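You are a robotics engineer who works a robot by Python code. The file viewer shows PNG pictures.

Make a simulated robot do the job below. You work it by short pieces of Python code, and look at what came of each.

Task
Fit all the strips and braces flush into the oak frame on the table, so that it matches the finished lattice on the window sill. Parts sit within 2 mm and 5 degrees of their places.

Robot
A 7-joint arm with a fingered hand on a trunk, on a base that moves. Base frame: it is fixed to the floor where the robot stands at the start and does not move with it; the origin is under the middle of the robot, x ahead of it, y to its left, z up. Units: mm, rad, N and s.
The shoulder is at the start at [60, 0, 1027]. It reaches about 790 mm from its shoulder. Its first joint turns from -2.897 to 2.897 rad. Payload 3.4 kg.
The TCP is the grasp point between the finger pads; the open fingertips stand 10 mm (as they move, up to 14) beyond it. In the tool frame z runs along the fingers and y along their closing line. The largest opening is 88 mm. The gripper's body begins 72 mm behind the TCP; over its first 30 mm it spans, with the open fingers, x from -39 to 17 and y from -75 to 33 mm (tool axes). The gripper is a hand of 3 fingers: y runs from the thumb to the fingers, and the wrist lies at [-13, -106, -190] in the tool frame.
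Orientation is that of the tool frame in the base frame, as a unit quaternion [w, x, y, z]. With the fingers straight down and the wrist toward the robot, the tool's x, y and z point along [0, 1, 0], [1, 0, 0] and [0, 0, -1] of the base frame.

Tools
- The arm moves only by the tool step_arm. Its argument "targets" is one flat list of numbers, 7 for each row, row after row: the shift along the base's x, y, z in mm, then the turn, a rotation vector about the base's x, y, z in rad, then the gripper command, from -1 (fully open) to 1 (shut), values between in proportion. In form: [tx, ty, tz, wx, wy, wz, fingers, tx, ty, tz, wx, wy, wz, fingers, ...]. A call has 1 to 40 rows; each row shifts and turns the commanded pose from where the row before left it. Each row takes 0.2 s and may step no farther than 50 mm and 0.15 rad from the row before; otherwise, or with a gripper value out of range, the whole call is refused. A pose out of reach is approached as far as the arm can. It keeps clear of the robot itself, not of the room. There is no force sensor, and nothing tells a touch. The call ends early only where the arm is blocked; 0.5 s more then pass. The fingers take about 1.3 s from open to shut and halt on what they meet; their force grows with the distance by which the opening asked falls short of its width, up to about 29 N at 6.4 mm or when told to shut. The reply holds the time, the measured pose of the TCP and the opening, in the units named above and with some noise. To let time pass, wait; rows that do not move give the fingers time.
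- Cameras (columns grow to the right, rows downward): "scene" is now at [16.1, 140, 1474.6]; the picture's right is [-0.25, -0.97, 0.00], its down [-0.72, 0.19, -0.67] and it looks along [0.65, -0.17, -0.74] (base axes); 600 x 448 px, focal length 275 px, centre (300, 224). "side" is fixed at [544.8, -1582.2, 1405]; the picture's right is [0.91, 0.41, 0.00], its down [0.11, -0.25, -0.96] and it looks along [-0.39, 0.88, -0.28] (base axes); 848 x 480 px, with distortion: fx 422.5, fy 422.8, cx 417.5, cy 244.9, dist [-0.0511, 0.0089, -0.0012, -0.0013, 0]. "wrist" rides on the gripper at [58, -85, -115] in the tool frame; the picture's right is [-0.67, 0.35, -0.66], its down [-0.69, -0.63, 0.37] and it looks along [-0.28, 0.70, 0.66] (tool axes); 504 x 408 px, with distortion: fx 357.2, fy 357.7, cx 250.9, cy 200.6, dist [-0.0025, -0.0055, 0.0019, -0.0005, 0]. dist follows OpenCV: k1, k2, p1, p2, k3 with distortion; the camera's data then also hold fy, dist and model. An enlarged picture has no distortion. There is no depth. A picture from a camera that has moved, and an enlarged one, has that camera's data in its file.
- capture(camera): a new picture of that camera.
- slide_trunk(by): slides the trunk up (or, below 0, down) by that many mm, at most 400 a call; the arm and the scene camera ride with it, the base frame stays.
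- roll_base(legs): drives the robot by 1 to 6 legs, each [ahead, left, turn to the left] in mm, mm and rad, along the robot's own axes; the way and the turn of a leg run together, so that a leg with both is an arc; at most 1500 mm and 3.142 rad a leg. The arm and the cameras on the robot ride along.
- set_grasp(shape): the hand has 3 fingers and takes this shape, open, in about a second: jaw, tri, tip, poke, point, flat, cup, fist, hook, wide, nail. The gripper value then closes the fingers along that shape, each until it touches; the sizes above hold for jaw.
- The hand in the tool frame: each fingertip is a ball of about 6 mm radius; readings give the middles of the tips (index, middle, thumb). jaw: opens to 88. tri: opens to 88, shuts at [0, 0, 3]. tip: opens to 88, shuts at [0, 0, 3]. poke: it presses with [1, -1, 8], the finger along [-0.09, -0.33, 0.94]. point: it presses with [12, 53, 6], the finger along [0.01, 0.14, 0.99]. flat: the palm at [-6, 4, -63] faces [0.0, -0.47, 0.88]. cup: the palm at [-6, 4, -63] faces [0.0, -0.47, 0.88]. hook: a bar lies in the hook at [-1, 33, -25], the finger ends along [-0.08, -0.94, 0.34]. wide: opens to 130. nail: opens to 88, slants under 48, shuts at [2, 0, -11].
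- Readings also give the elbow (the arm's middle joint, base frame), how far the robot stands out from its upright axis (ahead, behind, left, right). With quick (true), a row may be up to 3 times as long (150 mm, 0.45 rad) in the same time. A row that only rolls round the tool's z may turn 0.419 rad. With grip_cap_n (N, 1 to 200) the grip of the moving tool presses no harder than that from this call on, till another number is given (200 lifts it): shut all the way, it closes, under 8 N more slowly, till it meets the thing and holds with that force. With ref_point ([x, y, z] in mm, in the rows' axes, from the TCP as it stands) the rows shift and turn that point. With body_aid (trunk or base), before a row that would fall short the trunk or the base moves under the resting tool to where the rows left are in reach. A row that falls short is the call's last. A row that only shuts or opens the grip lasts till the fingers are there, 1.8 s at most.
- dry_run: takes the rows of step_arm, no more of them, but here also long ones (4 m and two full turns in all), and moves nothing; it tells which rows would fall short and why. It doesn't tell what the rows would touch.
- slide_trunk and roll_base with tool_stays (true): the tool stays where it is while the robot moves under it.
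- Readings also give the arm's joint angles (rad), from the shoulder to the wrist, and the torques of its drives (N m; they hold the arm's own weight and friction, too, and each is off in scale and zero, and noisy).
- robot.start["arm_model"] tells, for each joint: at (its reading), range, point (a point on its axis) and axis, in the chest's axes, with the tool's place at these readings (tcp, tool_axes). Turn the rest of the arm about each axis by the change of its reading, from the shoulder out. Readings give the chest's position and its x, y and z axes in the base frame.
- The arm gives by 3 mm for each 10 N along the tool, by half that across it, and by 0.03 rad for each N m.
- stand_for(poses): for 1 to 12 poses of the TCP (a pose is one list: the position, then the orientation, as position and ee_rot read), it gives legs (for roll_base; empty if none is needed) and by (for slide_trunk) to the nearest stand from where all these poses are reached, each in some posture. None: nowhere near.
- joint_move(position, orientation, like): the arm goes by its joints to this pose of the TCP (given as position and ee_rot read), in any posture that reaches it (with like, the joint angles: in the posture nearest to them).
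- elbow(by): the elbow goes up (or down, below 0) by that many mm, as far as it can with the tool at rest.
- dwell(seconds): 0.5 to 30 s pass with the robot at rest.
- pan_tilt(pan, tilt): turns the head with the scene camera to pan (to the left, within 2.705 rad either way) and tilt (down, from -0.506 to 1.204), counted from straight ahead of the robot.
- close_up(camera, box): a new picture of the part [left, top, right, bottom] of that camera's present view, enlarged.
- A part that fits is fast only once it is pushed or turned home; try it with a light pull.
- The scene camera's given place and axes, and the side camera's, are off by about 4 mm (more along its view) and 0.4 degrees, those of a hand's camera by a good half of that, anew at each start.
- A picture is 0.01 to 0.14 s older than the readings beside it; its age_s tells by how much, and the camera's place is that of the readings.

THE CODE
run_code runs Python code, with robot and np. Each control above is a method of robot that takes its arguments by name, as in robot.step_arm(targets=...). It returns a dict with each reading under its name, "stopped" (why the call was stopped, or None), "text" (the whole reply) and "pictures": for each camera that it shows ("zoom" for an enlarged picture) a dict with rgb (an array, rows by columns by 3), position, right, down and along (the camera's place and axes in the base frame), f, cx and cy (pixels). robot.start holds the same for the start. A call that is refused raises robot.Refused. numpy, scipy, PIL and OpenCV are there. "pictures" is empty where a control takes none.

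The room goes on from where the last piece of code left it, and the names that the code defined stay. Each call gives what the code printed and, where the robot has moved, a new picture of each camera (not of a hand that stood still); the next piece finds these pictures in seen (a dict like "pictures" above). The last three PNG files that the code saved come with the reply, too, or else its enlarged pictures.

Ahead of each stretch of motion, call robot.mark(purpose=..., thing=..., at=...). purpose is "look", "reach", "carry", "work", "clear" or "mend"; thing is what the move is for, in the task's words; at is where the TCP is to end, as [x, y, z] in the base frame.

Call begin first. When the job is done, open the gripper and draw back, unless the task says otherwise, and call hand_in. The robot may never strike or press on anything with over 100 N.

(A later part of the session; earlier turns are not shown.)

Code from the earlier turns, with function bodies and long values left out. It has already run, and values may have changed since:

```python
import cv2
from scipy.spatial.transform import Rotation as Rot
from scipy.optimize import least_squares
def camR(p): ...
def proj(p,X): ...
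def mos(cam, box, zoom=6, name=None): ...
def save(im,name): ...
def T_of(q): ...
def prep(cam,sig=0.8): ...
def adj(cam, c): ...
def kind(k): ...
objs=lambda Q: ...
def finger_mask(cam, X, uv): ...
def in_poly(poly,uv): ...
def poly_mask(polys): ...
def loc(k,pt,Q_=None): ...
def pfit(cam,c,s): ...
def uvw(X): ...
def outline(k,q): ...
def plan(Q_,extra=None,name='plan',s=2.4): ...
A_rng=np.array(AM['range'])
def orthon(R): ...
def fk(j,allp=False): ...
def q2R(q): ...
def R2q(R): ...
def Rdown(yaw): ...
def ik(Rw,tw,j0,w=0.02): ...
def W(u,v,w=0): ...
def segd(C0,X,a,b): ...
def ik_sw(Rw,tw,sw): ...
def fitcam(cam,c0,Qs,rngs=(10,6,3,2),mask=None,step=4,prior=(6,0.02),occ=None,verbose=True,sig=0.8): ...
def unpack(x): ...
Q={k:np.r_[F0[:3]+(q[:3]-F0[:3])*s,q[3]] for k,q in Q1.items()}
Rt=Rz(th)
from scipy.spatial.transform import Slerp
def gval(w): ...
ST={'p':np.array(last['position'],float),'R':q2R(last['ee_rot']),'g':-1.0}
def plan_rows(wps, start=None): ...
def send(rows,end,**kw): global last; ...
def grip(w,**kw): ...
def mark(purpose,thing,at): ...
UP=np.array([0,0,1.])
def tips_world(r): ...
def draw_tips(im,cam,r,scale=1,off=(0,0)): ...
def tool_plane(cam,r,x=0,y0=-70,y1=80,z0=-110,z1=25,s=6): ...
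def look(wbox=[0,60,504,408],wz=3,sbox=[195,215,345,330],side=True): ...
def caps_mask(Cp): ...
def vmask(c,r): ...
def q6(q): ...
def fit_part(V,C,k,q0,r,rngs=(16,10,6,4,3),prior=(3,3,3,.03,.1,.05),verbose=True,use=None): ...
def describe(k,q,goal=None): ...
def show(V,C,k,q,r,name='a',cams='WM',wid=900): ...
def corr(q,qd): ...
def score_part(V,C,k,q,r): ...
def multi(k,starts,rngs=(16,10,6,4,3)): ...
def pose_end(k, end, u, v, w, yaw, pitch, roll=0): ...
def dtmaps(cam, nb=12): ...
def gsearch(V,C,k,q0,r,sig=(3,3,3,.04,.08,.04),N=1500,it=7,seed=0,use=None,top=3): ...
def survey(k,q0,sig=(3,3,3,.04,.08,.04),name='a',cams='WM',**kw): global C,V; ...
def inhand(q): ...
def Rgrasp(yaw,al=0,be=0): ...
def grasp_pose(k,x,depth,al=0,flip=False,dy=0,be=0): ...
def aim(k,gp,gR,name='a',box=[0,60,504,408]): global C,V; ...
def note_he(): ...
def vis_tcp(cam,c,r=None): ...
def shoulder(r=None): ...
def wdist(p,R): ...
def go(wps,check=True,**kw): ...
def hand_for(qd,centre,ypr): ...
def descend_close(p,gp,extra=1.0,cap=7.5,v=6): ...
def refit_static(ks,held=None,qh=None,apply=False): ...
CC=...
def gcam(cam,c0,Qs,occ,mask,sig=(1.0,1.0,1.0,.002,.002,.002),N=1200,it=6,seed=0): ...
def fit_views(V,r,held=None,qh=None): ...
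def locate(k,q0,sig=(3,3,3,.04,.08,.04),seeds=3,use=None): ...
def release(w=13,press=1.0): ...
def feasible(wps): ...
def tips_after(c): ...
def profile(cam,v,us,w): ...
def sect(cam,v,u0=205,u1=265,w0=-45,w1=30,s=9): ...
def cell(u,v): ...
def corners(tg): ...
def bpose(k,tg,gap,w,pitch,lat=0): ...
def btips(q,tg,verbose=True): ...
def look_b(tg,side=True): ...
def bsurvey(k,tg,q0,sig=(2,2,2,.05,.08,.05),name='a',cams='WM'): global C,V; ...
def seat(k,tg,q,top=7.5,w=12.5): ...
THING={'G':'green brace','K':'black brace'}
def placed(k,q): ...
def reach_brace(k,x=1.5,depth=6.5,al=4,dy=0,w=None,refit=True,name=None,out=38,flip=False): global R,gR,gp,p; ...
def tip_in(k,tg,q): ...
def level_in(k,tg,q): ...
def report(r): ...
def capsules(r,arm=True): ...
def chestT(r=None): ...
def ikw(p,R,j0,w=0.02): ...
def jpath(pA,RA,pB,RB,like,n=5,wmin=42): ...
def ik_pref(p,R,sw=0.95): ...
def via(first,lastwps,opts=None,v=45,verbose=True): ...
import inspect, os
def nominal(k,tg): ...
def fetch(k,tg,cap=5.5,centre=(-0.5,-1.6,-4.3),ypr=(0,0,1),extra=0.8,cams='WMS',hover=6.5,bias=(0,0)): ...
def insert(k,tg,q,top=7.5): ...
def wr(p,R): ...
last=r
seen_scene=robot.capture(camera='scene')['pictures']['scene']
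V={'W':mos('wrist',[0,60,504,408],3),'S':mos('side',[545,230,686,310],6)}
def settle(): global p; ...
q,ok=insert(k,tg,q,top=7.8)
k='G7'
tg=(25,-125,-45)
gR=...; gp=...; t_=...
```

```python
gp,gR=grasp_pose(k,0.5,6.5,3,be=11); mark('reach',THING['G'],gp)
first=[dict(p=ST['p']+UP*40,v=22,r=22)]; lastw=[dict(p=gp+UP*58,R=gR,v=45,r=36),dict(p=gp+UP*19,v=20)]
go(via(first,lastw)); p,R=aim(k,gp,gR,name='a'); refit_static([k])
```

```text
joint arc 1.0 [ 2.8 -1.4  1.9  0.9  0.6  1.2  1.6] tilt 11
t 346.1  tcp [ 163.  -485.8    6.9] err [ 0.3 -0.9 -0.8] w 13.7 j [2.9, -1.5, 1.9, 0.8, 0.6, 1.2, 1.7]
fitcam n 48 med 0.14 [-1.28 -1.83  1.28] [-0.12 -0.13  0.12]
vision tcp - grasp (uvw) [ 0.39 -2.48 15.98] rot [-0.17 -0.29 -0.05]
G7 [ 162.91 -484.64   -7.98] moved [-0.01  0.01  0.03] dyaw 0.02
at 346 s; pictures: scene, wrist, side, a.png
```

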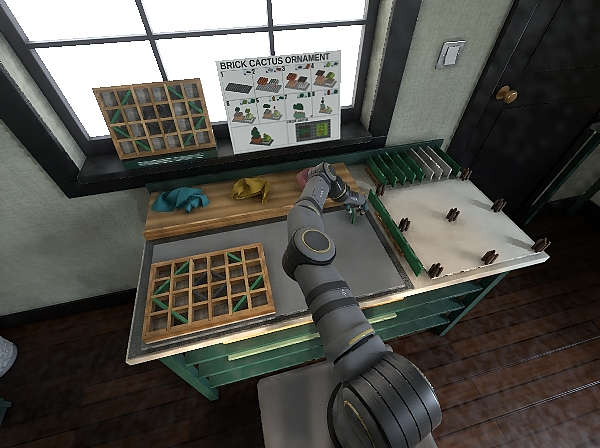

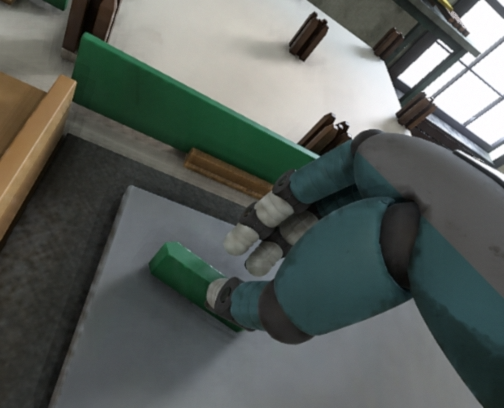

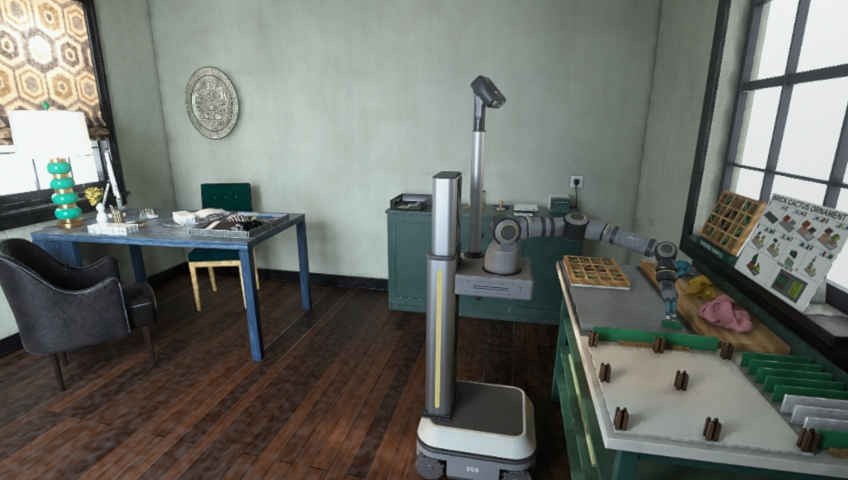

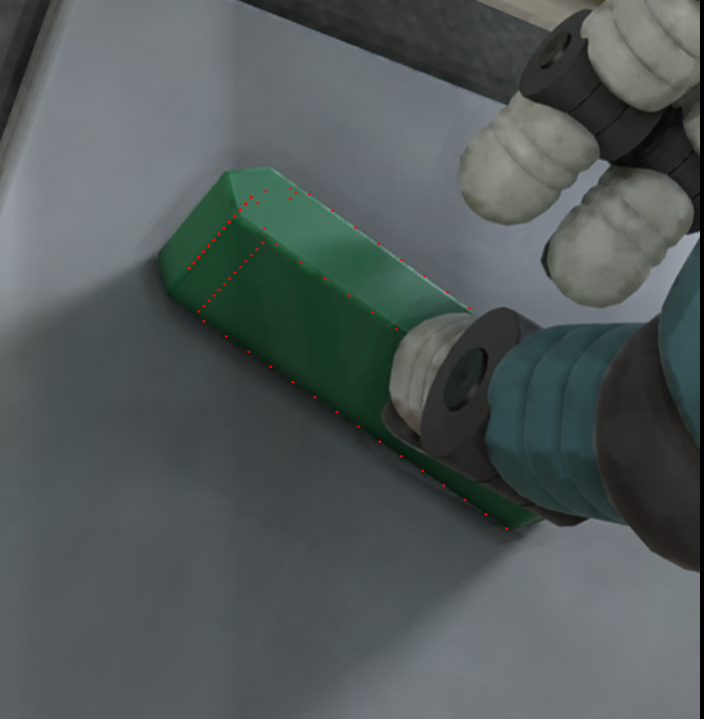

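```python
u=proj(seen_scene,W(163,-485,-10)); Sd=seen['side']; us=proj(Sd,W(163,-485,-10))
V={'W':V['W'],'M':mos('scene',[float(u[0]-50),float(u[1]-37),float(u[0]+50),float(u[1]+37)],6),'S':mos('side',[float(us[0]-70),float(us[1]-40),float(us[0]+70),float(us[1]+40)],6)}
for c in V: prep(V[c],1.0); prep(V[c],0.8)
C={c:CC[c].copy() for c in V}
qW=locate(k,Q[k],(4,4,3,.04,.01,.01),seeds=4,use=['W']); show(V,C,k,qW,last,'a','WMS',wid=520)
qM=locate(k,Q[k],(3,3,1,.03,.01,.01),seeds=3,use=['M','S']); show(V,C,k,qM,last,'b','WMS',wid=520)
p,R=vis_tcp(V['W'],C['W']); print(uvw(p),uvw(np.array(last['position'])),uvw(gp))
```

```text
part G7 {'W': (114, 0.21)}
G7 top centre [ 164.78 -487.68  -14.43] yaw,roll,pitch deg [-110.45    0.69   -0.11] bottom ends [ 191.95 -497.53  -35.99] [ 137.88 -477.37  -36.1 ]
part G7 {'M': (156, 0.3), 'S': (185, 0.25)}
G7 top centre [ 162.95 -484.4    -7.64] yaw,roll,pitch deg [-108.89   -0.32    0.08] bottom ends [ 190.18 -493.85  -29.29] [ 135.59 -475.16  -29.21]
[ 162.83 -485.43    4.66] [ 162.96 -485.82    6.91] [ 162.69 -484.92  -11.25]
at 346 s; pictures: a.png, b.png
```

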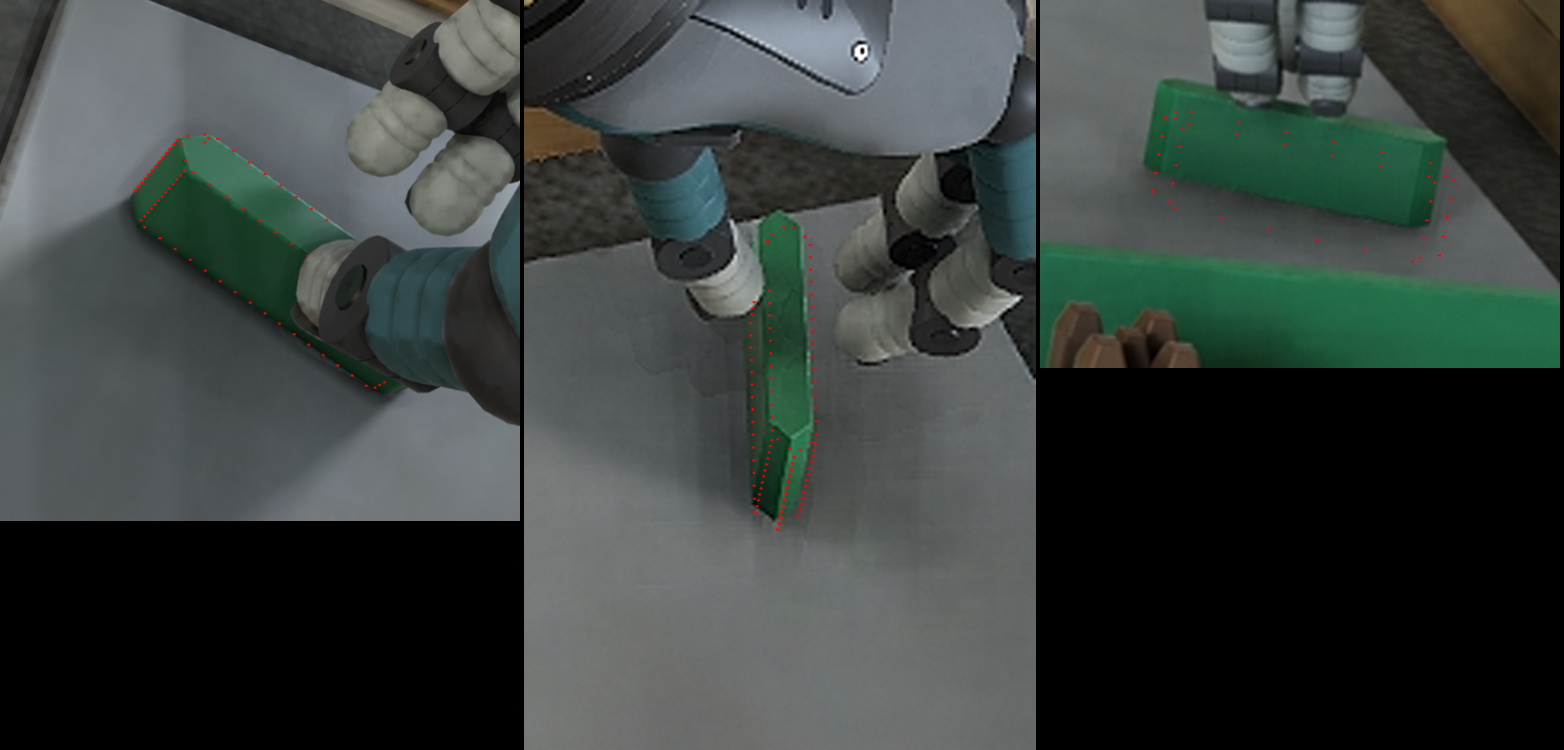

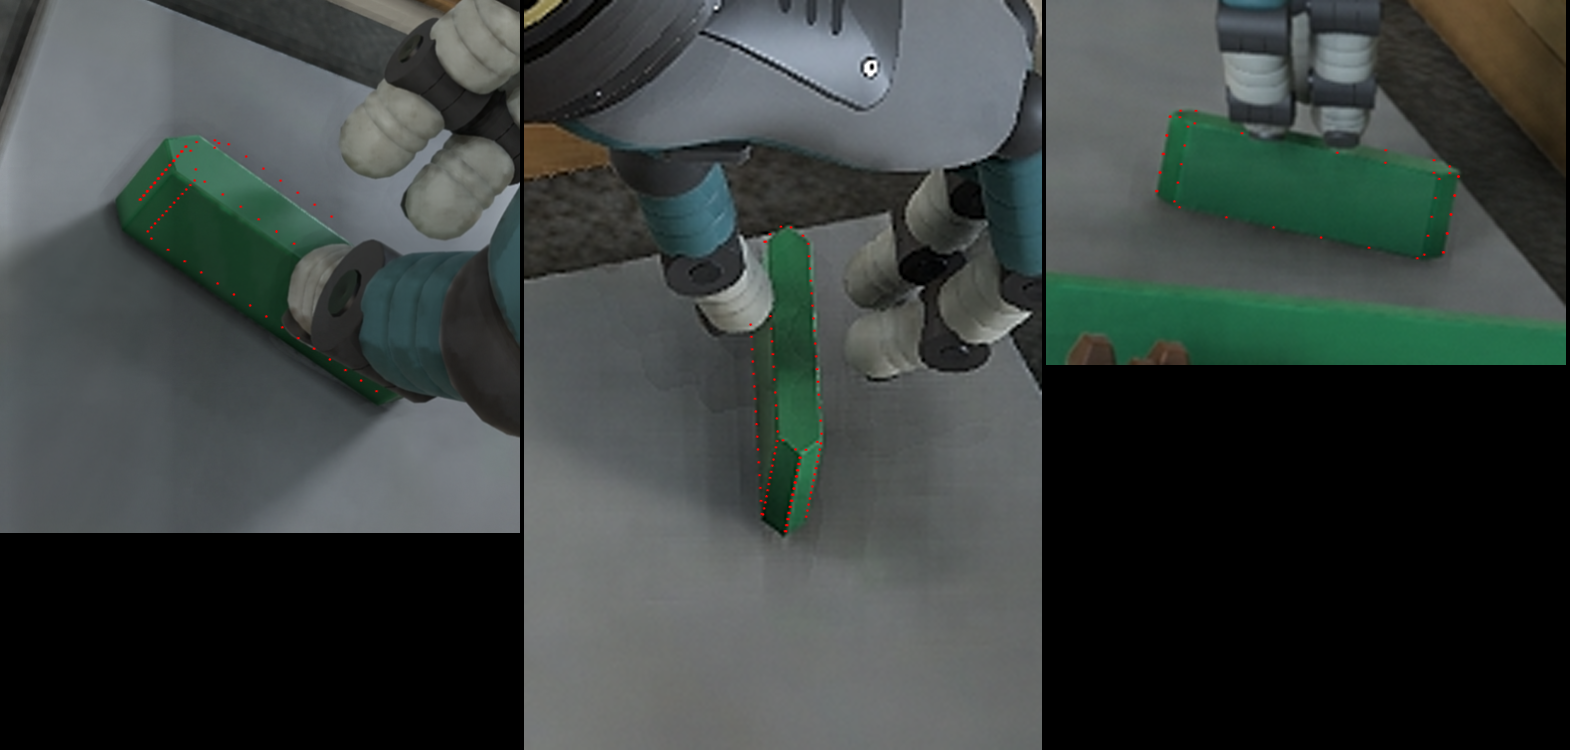

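```python
mk=vmask('W',last); Qs={k:Q[k]}
best=[]
for sd in range(3):
    c0=gcam(V['W'],CC['W'],Qs,Qs,mk,sig=(3,3,3,.003,.003,.003),seed=sd)
    c=fitcam(V['W'],c0,Qs,mask=mk,occ=Qs,rngs=(4,3,2),prior=(2.5,0.003),step=1.5,verbose=True)
    p,R=vis_tcp(V['W'],c); print(uvw(p),(p-gp)@Rt,(p-gp)@gR); best.append(c)
C['W']=best[0]; p,R=vis_tcp(V['W'],C['W']); show(V,C,k,Q[k],last,'a','W',wid=600)
T=np.array(last['fingertips']); ims=[]
for c in 'MS':
    ca=adj(V[c],C[c]); u0=proj(ca,gp+UP*8); lo=(u0-[90,90]).astype(int); im=cv2.resize(ca['rgb'][lo[1]:lo[1]+180,lo[0]:lo[0]+180],None,fx=4,fy=4,interpolation=cv2.INTER_CUBIC).copy()
    for t in T:
        X=p+R@t; u=(proj(ca,X)-lo+.5)*4-.5; rad=6*ca['f']/((X-ca['position'])@camR(ca)[2])*4
        cv2.circle(im,(int(u[0]*16),int(u[1]*16)),int(rad*16),(255,0,0),1,cv2.LINE_AA,4)
    ims.append(im)
save(np.hstack(ims),'b')
```

```text
fitcam n 136 med 0.21 [ 1.53  2.59 -5.06] [0.89 0.56 0.21]
[ 160.77 -482.56   10.13] [-1.91  2.36 21.38] [  1.55  -0.48 -21.53]
fitcam n 137 med 0.21 [ 1.48  2.62 -5.13] [0.9  0.58 0.21]
[ 160.79 -482.52   10.18] [-1.89  2.4  21.42] [  1.57  -0.52 -21.58]
fitcam n 137 med 0.21 [ 1.5   2.62 -5.12] [0.9  0.57 0.21]
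[ 160.79 -482.53   10.17] [-1.9   2.39 21.42] [  1.56  -0.51 -21.57]
at 346 s; pictures: a.png, b.png
```

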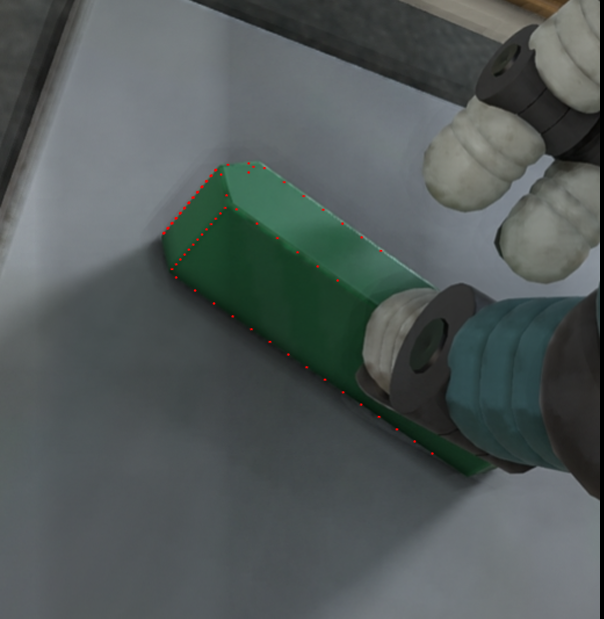

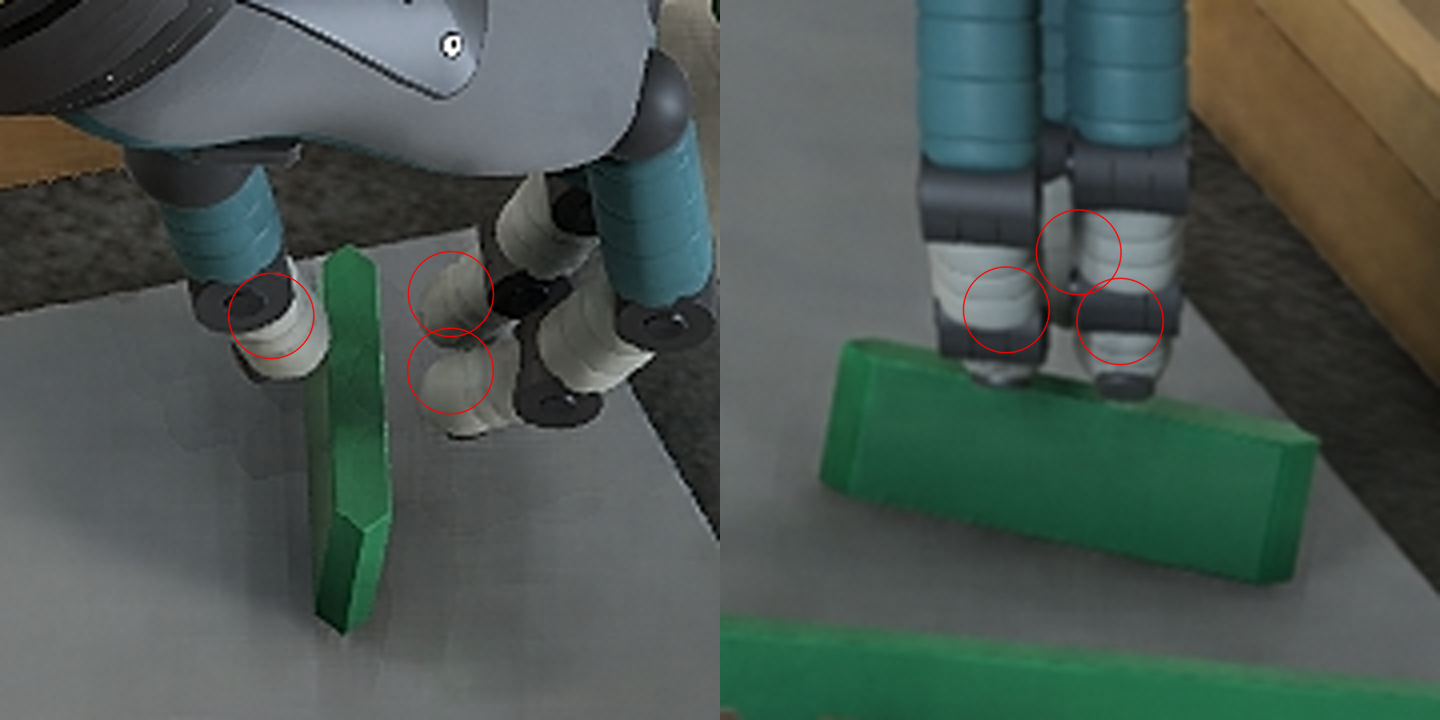

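```python
caM=adj(V['M'],C['M']); caS=adj(V['S'],C['S']); X0=p+R@T.mean(0)
f=lambda d: np.r_[proj(caM,X0+d)-proj(caM,X0)-np.array([13,17])/4, proj(caS,X0+d)-proj(caS,X0)-np.array([0,27])/4]
s=least_squares(f,np.zeros(3)); print(s.x@Rt,s.fun); p2=p+s.x
print('hand',uvw(p2),'reading',uvw(np.array(last['position'])),'minus grasp',(p2-gp)@Rt,'across',(p2-gp)@(Rt@[np.cos(np.radians(-109)),np.sin(np.radians(-109)),0]))
R2=q2R(last['ee_rot']); ims=[]
for c in 'MS':
    ca=adj(V[c],C[c]); u0=proj(ca,gp+UP*8); lo=(u0-[90,90]).astype(int); im=cv2.resize(ca['rgb'][lo[1]:lo[1]+180,lo[0]:lo[0]+180],None,fx=4,fy=4,interpolation=cv2.INTER_CUBIC).copy()
    for t in T:
        X=p2+R2@t; u=(proj(ca,X)-lo+.5)*4-.5; rad=6*ca['f']/((X-ca['position'])@camR(ca)[2])*4
        cv2.circle(im,(int(u[0]*16),int(u[1]*16)),int(rad*16),(255,0,0),1,cv2.LINE_AA,4)
    ims.append(im)
save(np.hstack(ims),'b'); print(T)
```

```text
[-0.38 -2.26 -3.26] [-0.08 -0.42 -0.31  0.25]
hand [ 160.39 -484.82    6.87] reading [ 162.96 -485.82    6.91] minus grasp [-2.29  0.1  18.11] across 0.6505715669377051
[[  4.9  12.2   3.7]
 [ -8.6  11.6   2.9]
 [ -0.2 -13.    1.9]]
at 346 s; pictures: b.png
```

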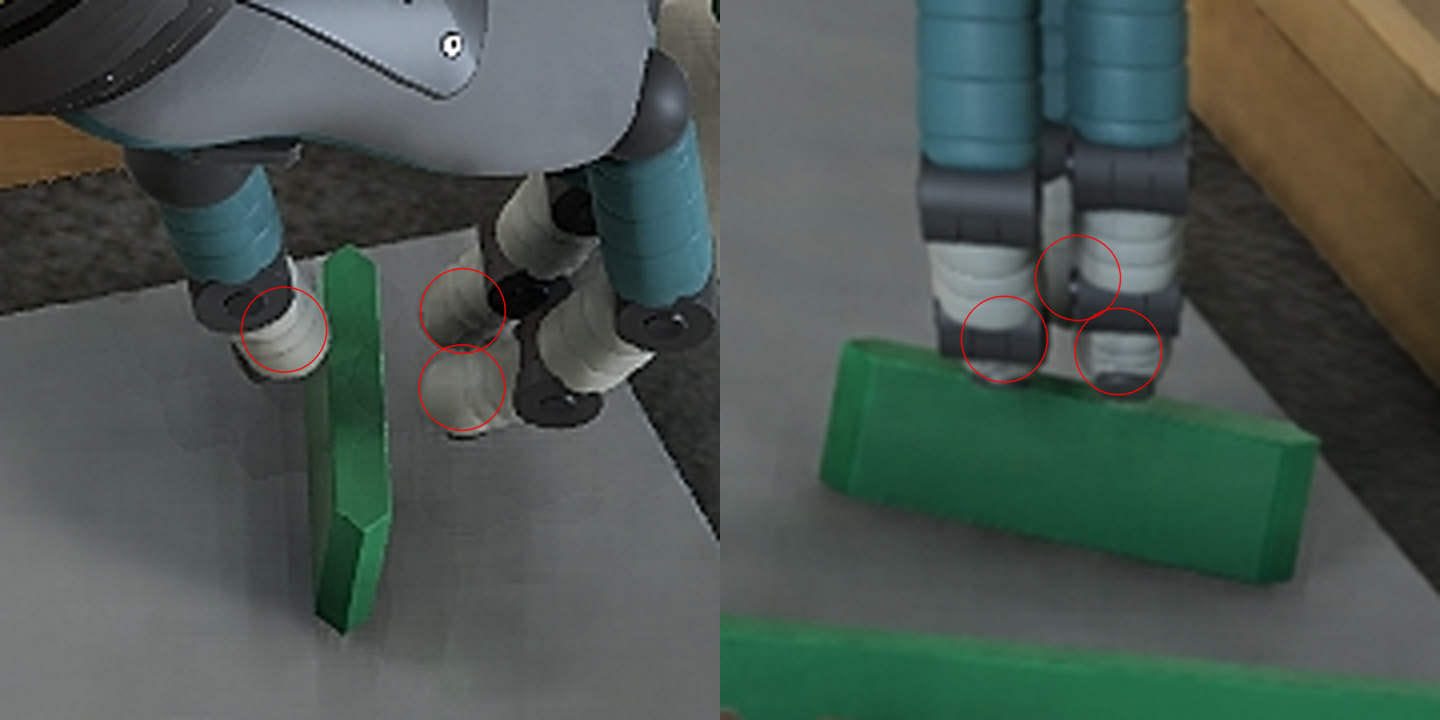

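```python
p=p2.copy()
ok,t=feasible([dict(p=ST['p']+(gp-p)*[1,1,0]-UP*3,v=3),dict(p=ST['p']+(gp-p)-UP*0.6,v=6)]); print(ok,t); assert ok
q=fetch(k,tg,hover=8,centre=(0.3,-2.0,-4.0),ypr=(-1,11,2),extra=0.6)
```

```text
False would fall short: row 2 (row 2: joint 1, 2 at its end (1 is at the shoulder); short by 4.0 mm and 0.0 rad; ano
Traceback (most recent call last):
  File "code144", line 2, in <module>
    ok,t=feasible([dict(p=ST['p']+(gp-p)*[1,1,0]-UP*3,v=3),dict(p=ST['p']+(gp-p)-UP*0.6,v=6)]); print(ok,t); assert ok
                                                                                                                    ^^
AssertionError
at 346 s; pictures: scene, wrist, side
```

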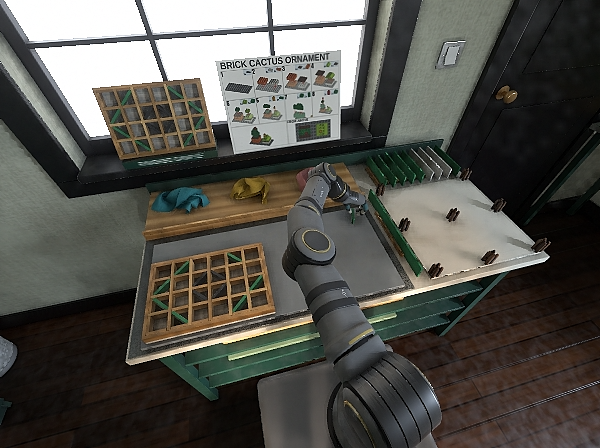

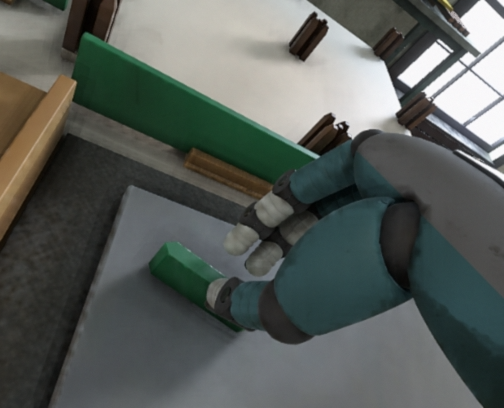

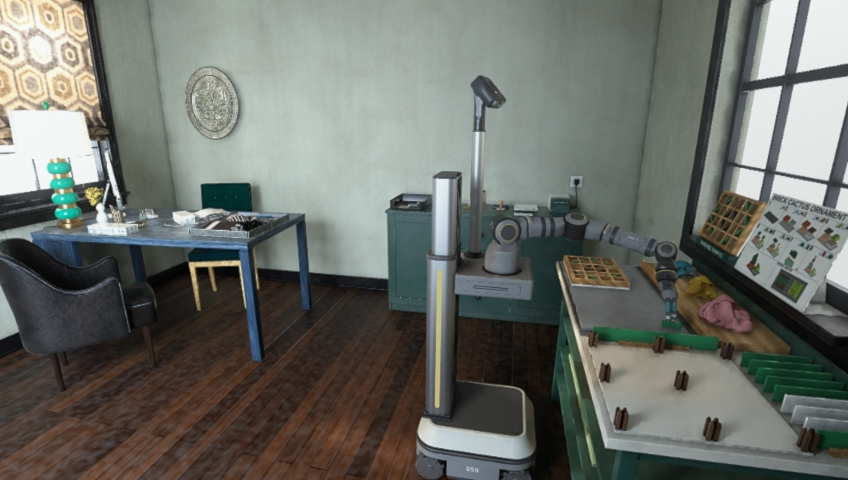

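```python
print(last['joint angles'],A_rng[:2])
def down_rows(x,al,be,extra=0.6):
    g_,R_=grasp_pose(k,x,6.5,al,be=be); dR=R_@gR.T; d=g_-p
    return [dict(p=ST['p']+d*[1,1,0]-UP*4,R=Slerp([0,1],Rot.from_matrix([ST['R'],dR@ST['R']]))(0.6).as_matrix(),v=6,r=2),dict(p=ST['p']+d-UP*extra,R=dR@ST['R'],v=6)],g_,R_
for x,al,be in[(-1.5,3,11),(-1.5,3,13),(-1.5,1,14),(-1.5,3,16),(-1.5,0,17),(-1.5,-2,13)]:
    w_,g_,R_=down_rows(x,al,be); print(x,al,be,feasible(w_))
w_,g_,R_=down_rows(-1.5,3,11); rows,_=plan_rows(w_); print(robot.dry_run(targets=[float(v) for v in rows.ravel()])['text'])
save(np.zeros((8,8,3),np.uint8),'a')
```

```text
[2.854, -1.48, 1.908, 0.841, 0.553, 1.166, 1.686] [[-2.86  2.86]
 [-1.47  2.06]]
-1.5 3 11 (False, 'would fall short: row 3 (row 3: joint 1, 2 at its end (1 is at the shoulder); short by 6.0 mm and 0.0 rad; ano')
-1.5 3 13 (True, 'every row is in reach')
-1.5 1 14 (True, 'every row is in reach')
-1.5 3 16 (True, 'every row is in reach')
-1.5 0 17 (True, 'every row is in reach')
-1.5 -2 13 (True, 'every row is in reach')
would fall short: row 3 (row 3: joint 1, 2 at its end (1 is at the shoulder); short by 6.0 mm and 0.0 rad; another posture of the arm reaches the last pose; with body_aid the robot looks for a place from which the rows are in reach)
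fingertips at the last pose, as now bent (base frame): [[806.0, -153.0, 795.0], [792.0, -151.0, 792.0], [804.0, -127.0, 794.0]]
at 346 s; pictures: scene, wrist, side, a.png
```

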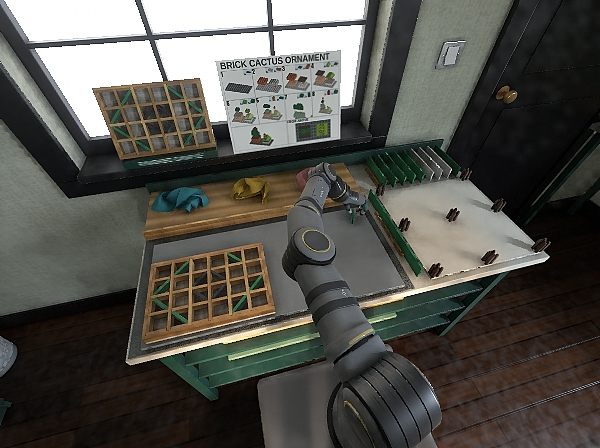

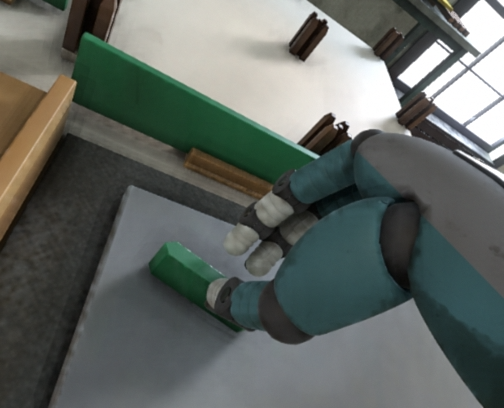

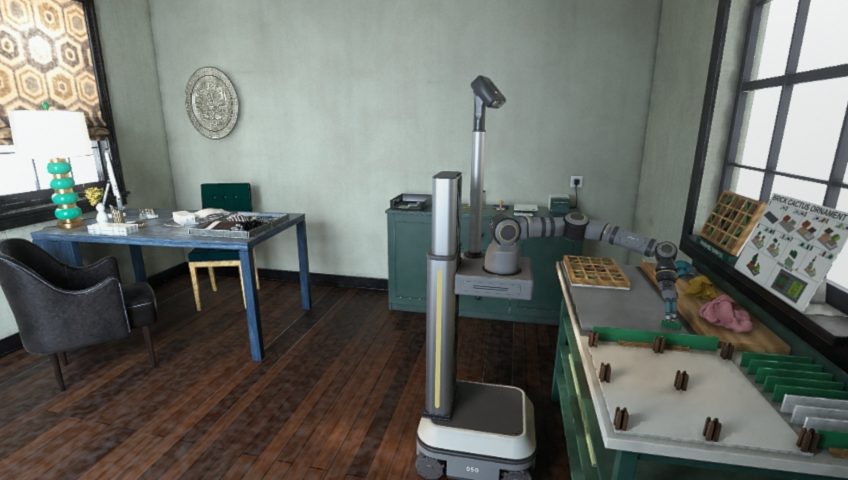

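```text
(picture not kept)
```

```python
w_,g_,R_=down_rows(-1.0,1,15.5,extra=0.3); print(feasible(w_[:1]+[dict(w_[1],p=w_[1]['p']-UP*7)]))
rd0=np.array(last['position']); go(w_); gp,gR=g_,R_
p=p+np.array(last['position'])-rd0; print('hand - grasp',(p-gp)@Rt)
V={'M':mos('scene',[float(u0_[0]-50),float(u0_[1]-37),float(u0_[0]+50),float(u0_[1]+37)],6) for u0_ in[proj(seen_scene,W(163,-485,-10))]}
V['S']=mos('side',[float(us[0]-70),float(us[1]-40),float(us[0]+70),float(us[1]+40)],6)
T=np.array(last['fingertips']); R2=q2R(last['ee_rot']); ims=[]
for c in 'MS':
    ca=adj(V[c],CC[c]); u0=proj(ca,gp); lo=(u0-[80,80]).astype(int); im=cv2.resize(ca['rgb'][lo[1]:lo[1]+160,lo[0]:lo[0]+160],None,fx=4,fy=4,interpolation=cv2.INTER_CUBIC).copy()
    for t in T:
        X=p+R2@t; u=(proj(ca,X)-lo+.5)*4-.5; rad=6*ca['f']/((X-ca['position'])@camR(ca)[2])*4
        cv2.circle(im,(int(u[0]*16),int(u[1]*16)),int(rad*16),(255,0,0),1,cv2.LINE_AA,4)
    ims.append(im)
save(np.hstack(ims),'b'); print([uvw(p+R2@t) for t in T])
```

```text
(True, 'every row is in reach')
t 348.4  tcp [ 163.3 -484.   -11.9] err [ 0.   0.6 -1.2] w 13.7 j [2.8, -1.4, 2.0, 1.0, 0.5, 1.0, 1.7]
hand - grasp [-0.23  1.5  -0.61]
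[array([ 162.15, -496.39,  -13.98]), array([ 149.83, -491.54,  -16.8 ]), array([ 165.3 , -470.81,  -14.05])]
at 348 s; pictures: scene, wrist, side, b.png
```

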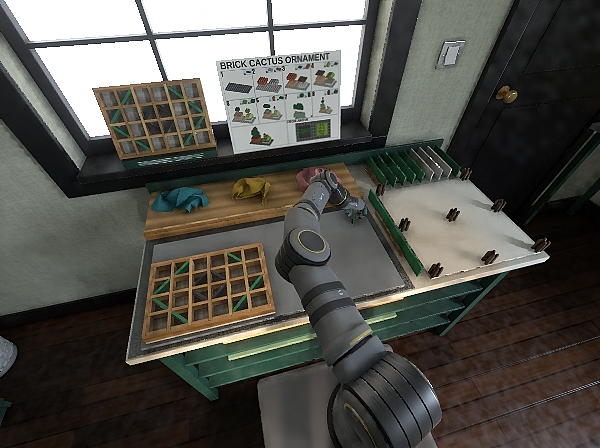

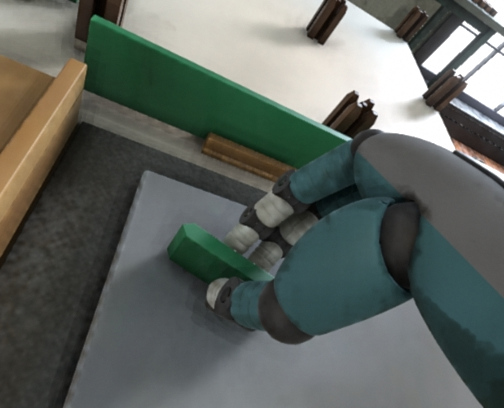

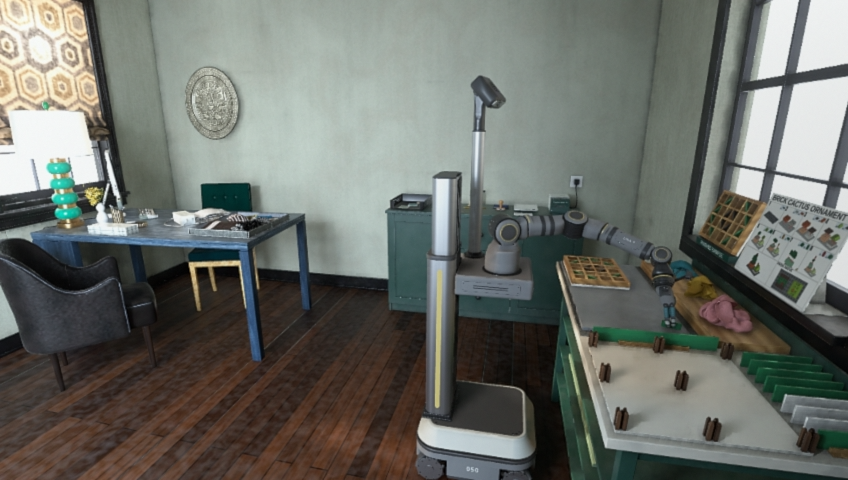

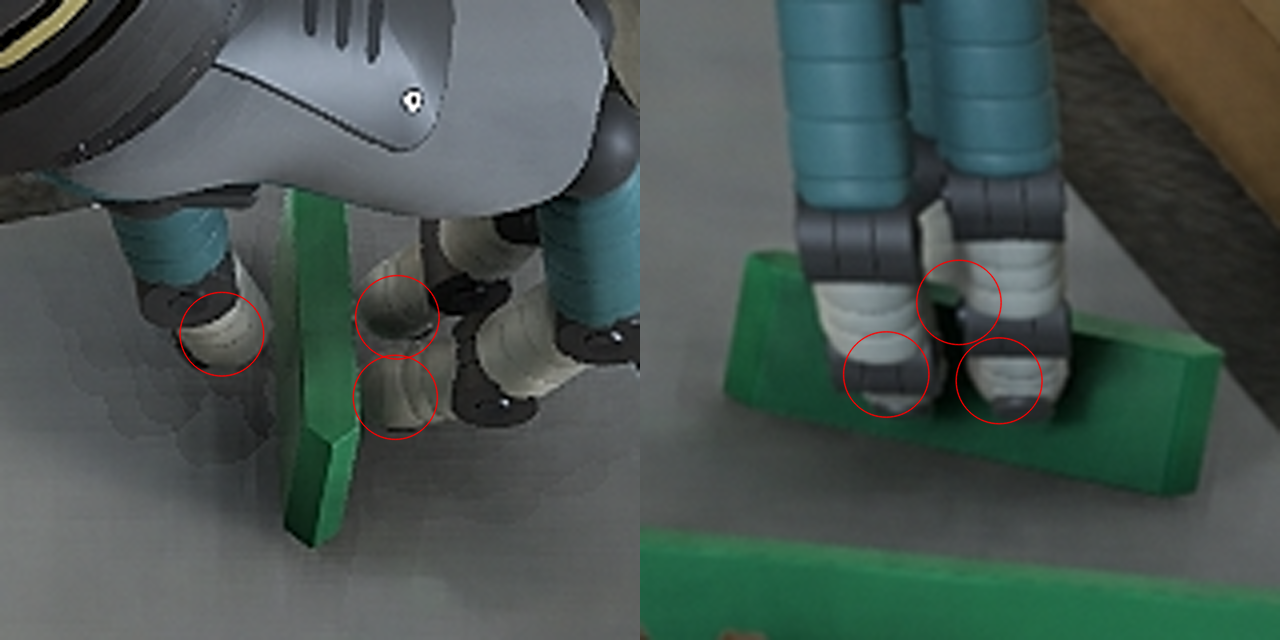

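```python
send([[0,0,0,0,0,0,1.0]],dict(g=1.0),grip_cap_n=5.5)
p=None
q=fetch(k,tg,hover=8.5,centre=(1.0,-2.0,-4.0),ypr=(-1,15,1.5))
```

```text
t 349.5  tcp [ 163.1 -483.8  -12. ] err [-0.2  0.8 -1.3] w 7.0 j [2.8, -1.4, 2.0, 1.0, 0.5, 1.0, 1.7]
joint arc 1.0 [ 1.4 -1.1  1.8  2.2  1.3  0.3  0.6] tilt 23
t 353.3  tcp [  24.4 -124.4   29.1] err [-1.6  2.8 -0.8] w 5.5 j [1.6, -0.8, 2.0, 2.2, 0.4, 0.1, 1.3]
fitcam n 467 med 0.63 [ 0.1   0.72 -0.31] [-0.19 -0.15  0.1 ]
part G7 {'W': (98, 0.36), 'S': (129, 0.31)}
G7 top centre [  23.35 -123.75   33.02] yaw,roll,pitch deg [-46.     0.58  -7.98] bottom ends [  45.91 -101.66   15.62] [   4.8  -141.36    7.61]
  first tip gap,side,w [3.98 2.85 7.61]  second tip [-1.66  1.72 15.62]
in hand: centre [ 3.13 -1.41 -3.36] yaw,pitch,roll [-2.15 15.33  1.51]
at 353 s; pictures: scene, wrist, side, a.png
```

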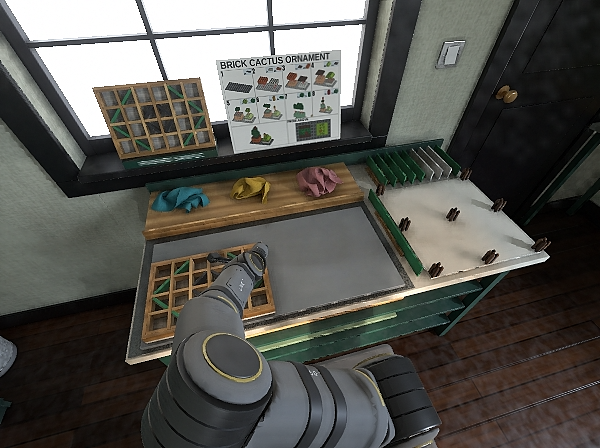

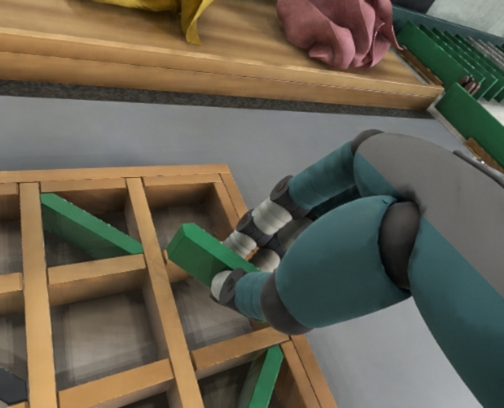

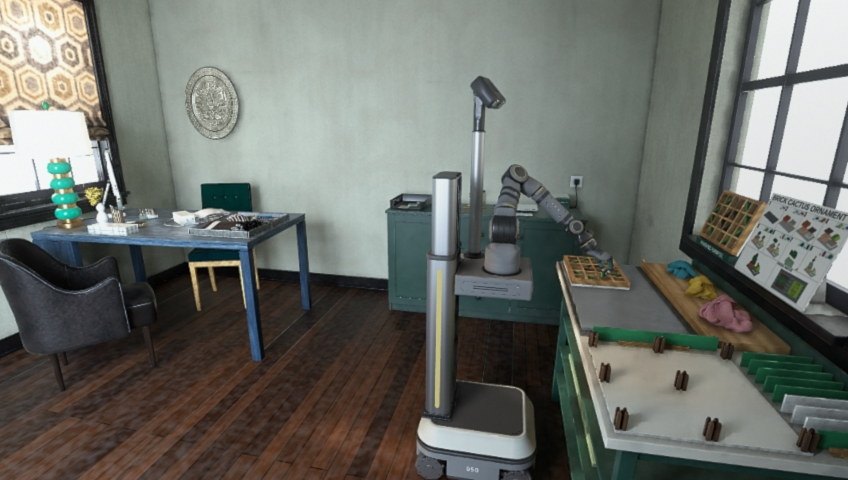

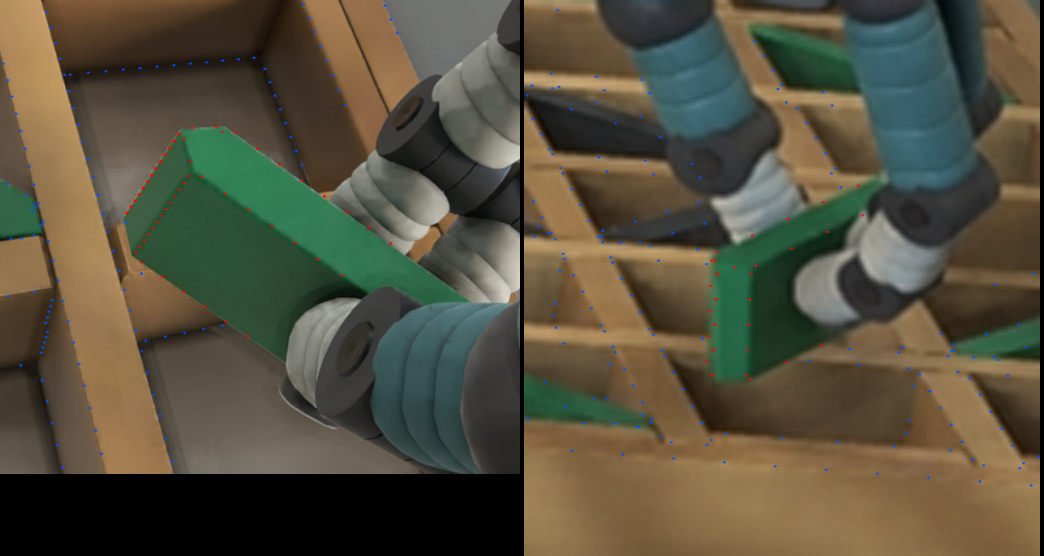

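```python
q=q.copy(); q[:3]-=0.3*(np.array(last['position'])-ST['p'])
qd=bpose(k,tg,2.8,2.5,-7); go([dict(**corr(q,qd),v=5)]); q=bsurvey(k,tg,qd,cams='WS'); inhand(q); o=btips(q,tg,False)
if abs(o[:,1]).max()<2.5 and o[0,2]>0.3: q,ok=insert(k,tg,q,top=14.3)
```

```text
t 354.4  tcp [  26.3 -125.    23.8] err [-0.2  3.3 -0.4] w 5.8 j [1.6, -0.8, 2.0, 2.2, 0.4, 0.1, 1.2]
fitcam n 500 med 0.67 [-0.43  0.24 -0.92] [-0.04 -0.18 -0.02]
part G7 {'W': (97, 0.37), 'S': (126, 0.37)}
G7 top centre [  25.33 -123.85   27.25] yaw,roll,pitch deg [-44.36   1.24  -6.86] bottom ends [  46.83 -101.2     9.24] [   6.77 -142.16    2.35]
  first tip gap,side,w [4.8  0.88 2.35]  second tip [-2.64  1.39  9.24]
in hand: centre [ 3.12 -1.25 -3.38] yaw,pitch,roll [-1.65 15.43  3.05]
t 356.7  tcp [  23.6 -130.2   18.1] err [-0.2  1.9 -0.1] w 5.8 j [1.6, -0.9, 2.0, 2.2, 0.5, 0.1, 1.3]
fitcam n 393 med 0.53 [ 0.3   0.63 -0.22] [-0.1  -0.07  0.15]
part G7 {'W': (97, 0.39), 'S': (108, 0.31)}
G7 top centre [  23.45 -129.11   21.44] yaw,roll,pitch deg [-46.41   2.5   -9.22] bottom ends [  45.93 -106.4     4.75] [   4.68 -145.68   -4.49]
  first tip gap,side,w [ 0.83 -0.12 -4.49]  second tip [ 1.68 -1.65  4.75]
t 360.3  tcp [  24.2 -128.3   13.7] err [-0.3  0.8 -0.6] w 5.6 j [1.5, -0.9, 2.0, 2.1, 0.4, 0.2, 1.2]
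fitcam n 382 med 0.54 [-0.09  0.48  0.48] [-0.13 -0.17  0.07]
part G7 {'W': (96, 0.34), 'S': (100, 0.21)}
G7 top centre [  24.25 -126.53   17.  ] yaw,roll,pitch deg [-45.52   1.05  -1.83] bottom ends [  45.03 -105.55   -3.68] [   3.88 -145.96   -5.52]
  first tip gap,side,w [ 0.07  0.24 -5.52]  second tip [ 1.71 -0.42 -3.68]
t 362.4  tcp [  24.7 -127.4   10.8] err [-0.6  0.5 -0.8] w 10.9 j [1.5, -1.0, 2.0, 2.1, 0.4, 0.2, 1.3]
fitcam n 374 med 0.56 [-0.18 -0.04  0.57] [ 0.03 -0.1   0.12]
part G7 {'W': (42, 0.6), 'S': (33, 0.23)}
G7 top centre [  25.41 -124.42    0.13] yaw,roll,pitch deg [-45.39  -0.08  -0.53] bottom ends [  46.11 -104.04  -21.22] [   5.03 -144.56  -21.75]
  first tip gap,side,w [  1.87   0.41 -21.75]  second tip [ -0.12  -0.11 -21.22]
SEATED
at 362 s; pictures: scene, wrist, side, a.png
```

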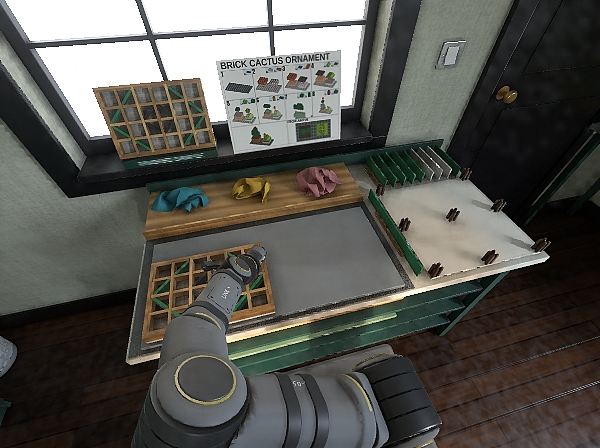

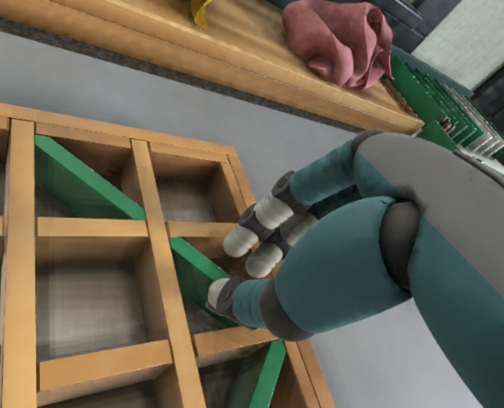

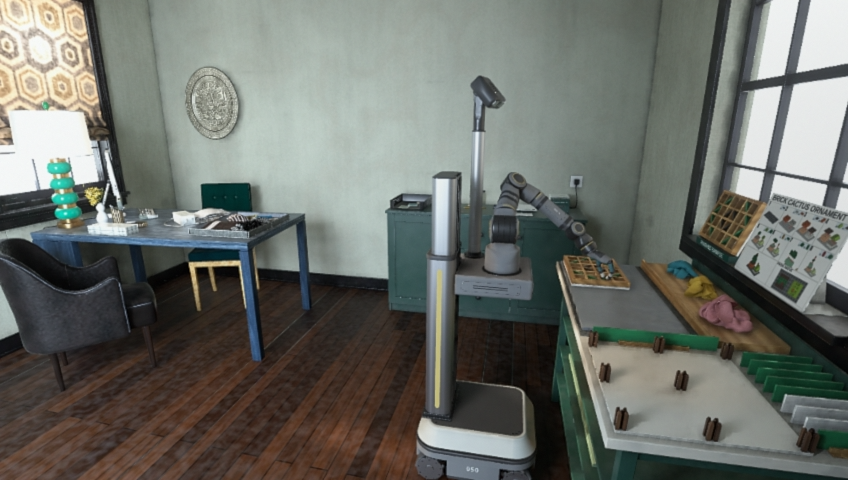

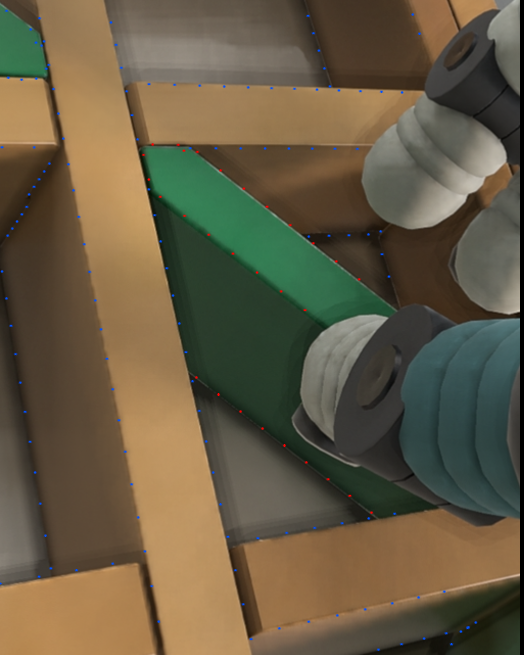

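```python
Rf=Rgrasp(Q['F'][3]-np.radians(25),0) if Rgrasp.__code__.co_argcount>=2 else None
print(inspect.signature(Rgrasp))
Qt=dict(Q); Q['X']=np.r_[W(30,-400,110),Q['F'][3]-np.radians(25)]; pf,Rf=grasp_pose('X',0,3.3,0); del Q['X']
first=[dict(p=ST['p']+UP*45,v=22,r=25)]; lastw=[dict(p=pf,R=Rf,g=-1.0,v=45)]
like=ik_pref(pf,Rf,1.0); mid,ja,jb=jpath(first[0]['p'],ST['R'],pf,Rf,like,n=3,wmin=60); print(ja.round(1),jb.round(1))
for i,m in enumerate(mid): m['g']=ST['g']+(-1-ST['g'])*(i+1)/4
wps=first+mid+lastw; print([uvw(w['p']).round().tolist() for w in wps]); ok,t=feasible(wps); print(ok,t)
assert ok and max(uvw(w['p'])[0] for w in wps)<150
mark('clear','finished lattice',pf); go(wps)
a=proj(seen_scene,np.array([W(120,170,0),W(-120,170,0),W(120,-170,0),W(-120,-170,0)]))
V={'M':mos('scene',[float(a[:,0].min()-6),float(a[:,1].min()-6),float(a[:,0].max()+6),float(a[:,1].max()+12)],6),'S':mos('side',[545,230,686,310],6)}
save(cv2.resize(V['M']['rgb'],None,fx=1.3,fy=1.3,interpolation=cv2.INTER_CUBIC),'a'); save(cv2.resize(V['S']['rgb'][120:400,80:560],None,fx=2.5,fy=2.5,interpolation=cv2.INTER_CUBIC),'b')
```

```text
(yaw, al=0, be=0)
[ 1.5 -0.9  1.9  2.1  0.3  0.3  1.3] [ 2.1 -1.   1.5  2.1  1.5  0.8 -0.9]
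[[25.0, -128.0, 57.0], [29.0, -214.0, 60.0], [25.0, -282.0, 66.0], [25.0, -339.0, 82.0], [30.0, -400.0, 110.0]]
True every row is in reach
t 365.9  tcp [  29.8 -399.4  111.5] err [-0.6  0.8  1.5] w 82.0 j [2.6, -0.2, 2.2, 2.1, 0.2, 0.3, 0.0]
at 366 s; pictures: scene, wrist, side, a.png, b.png
```

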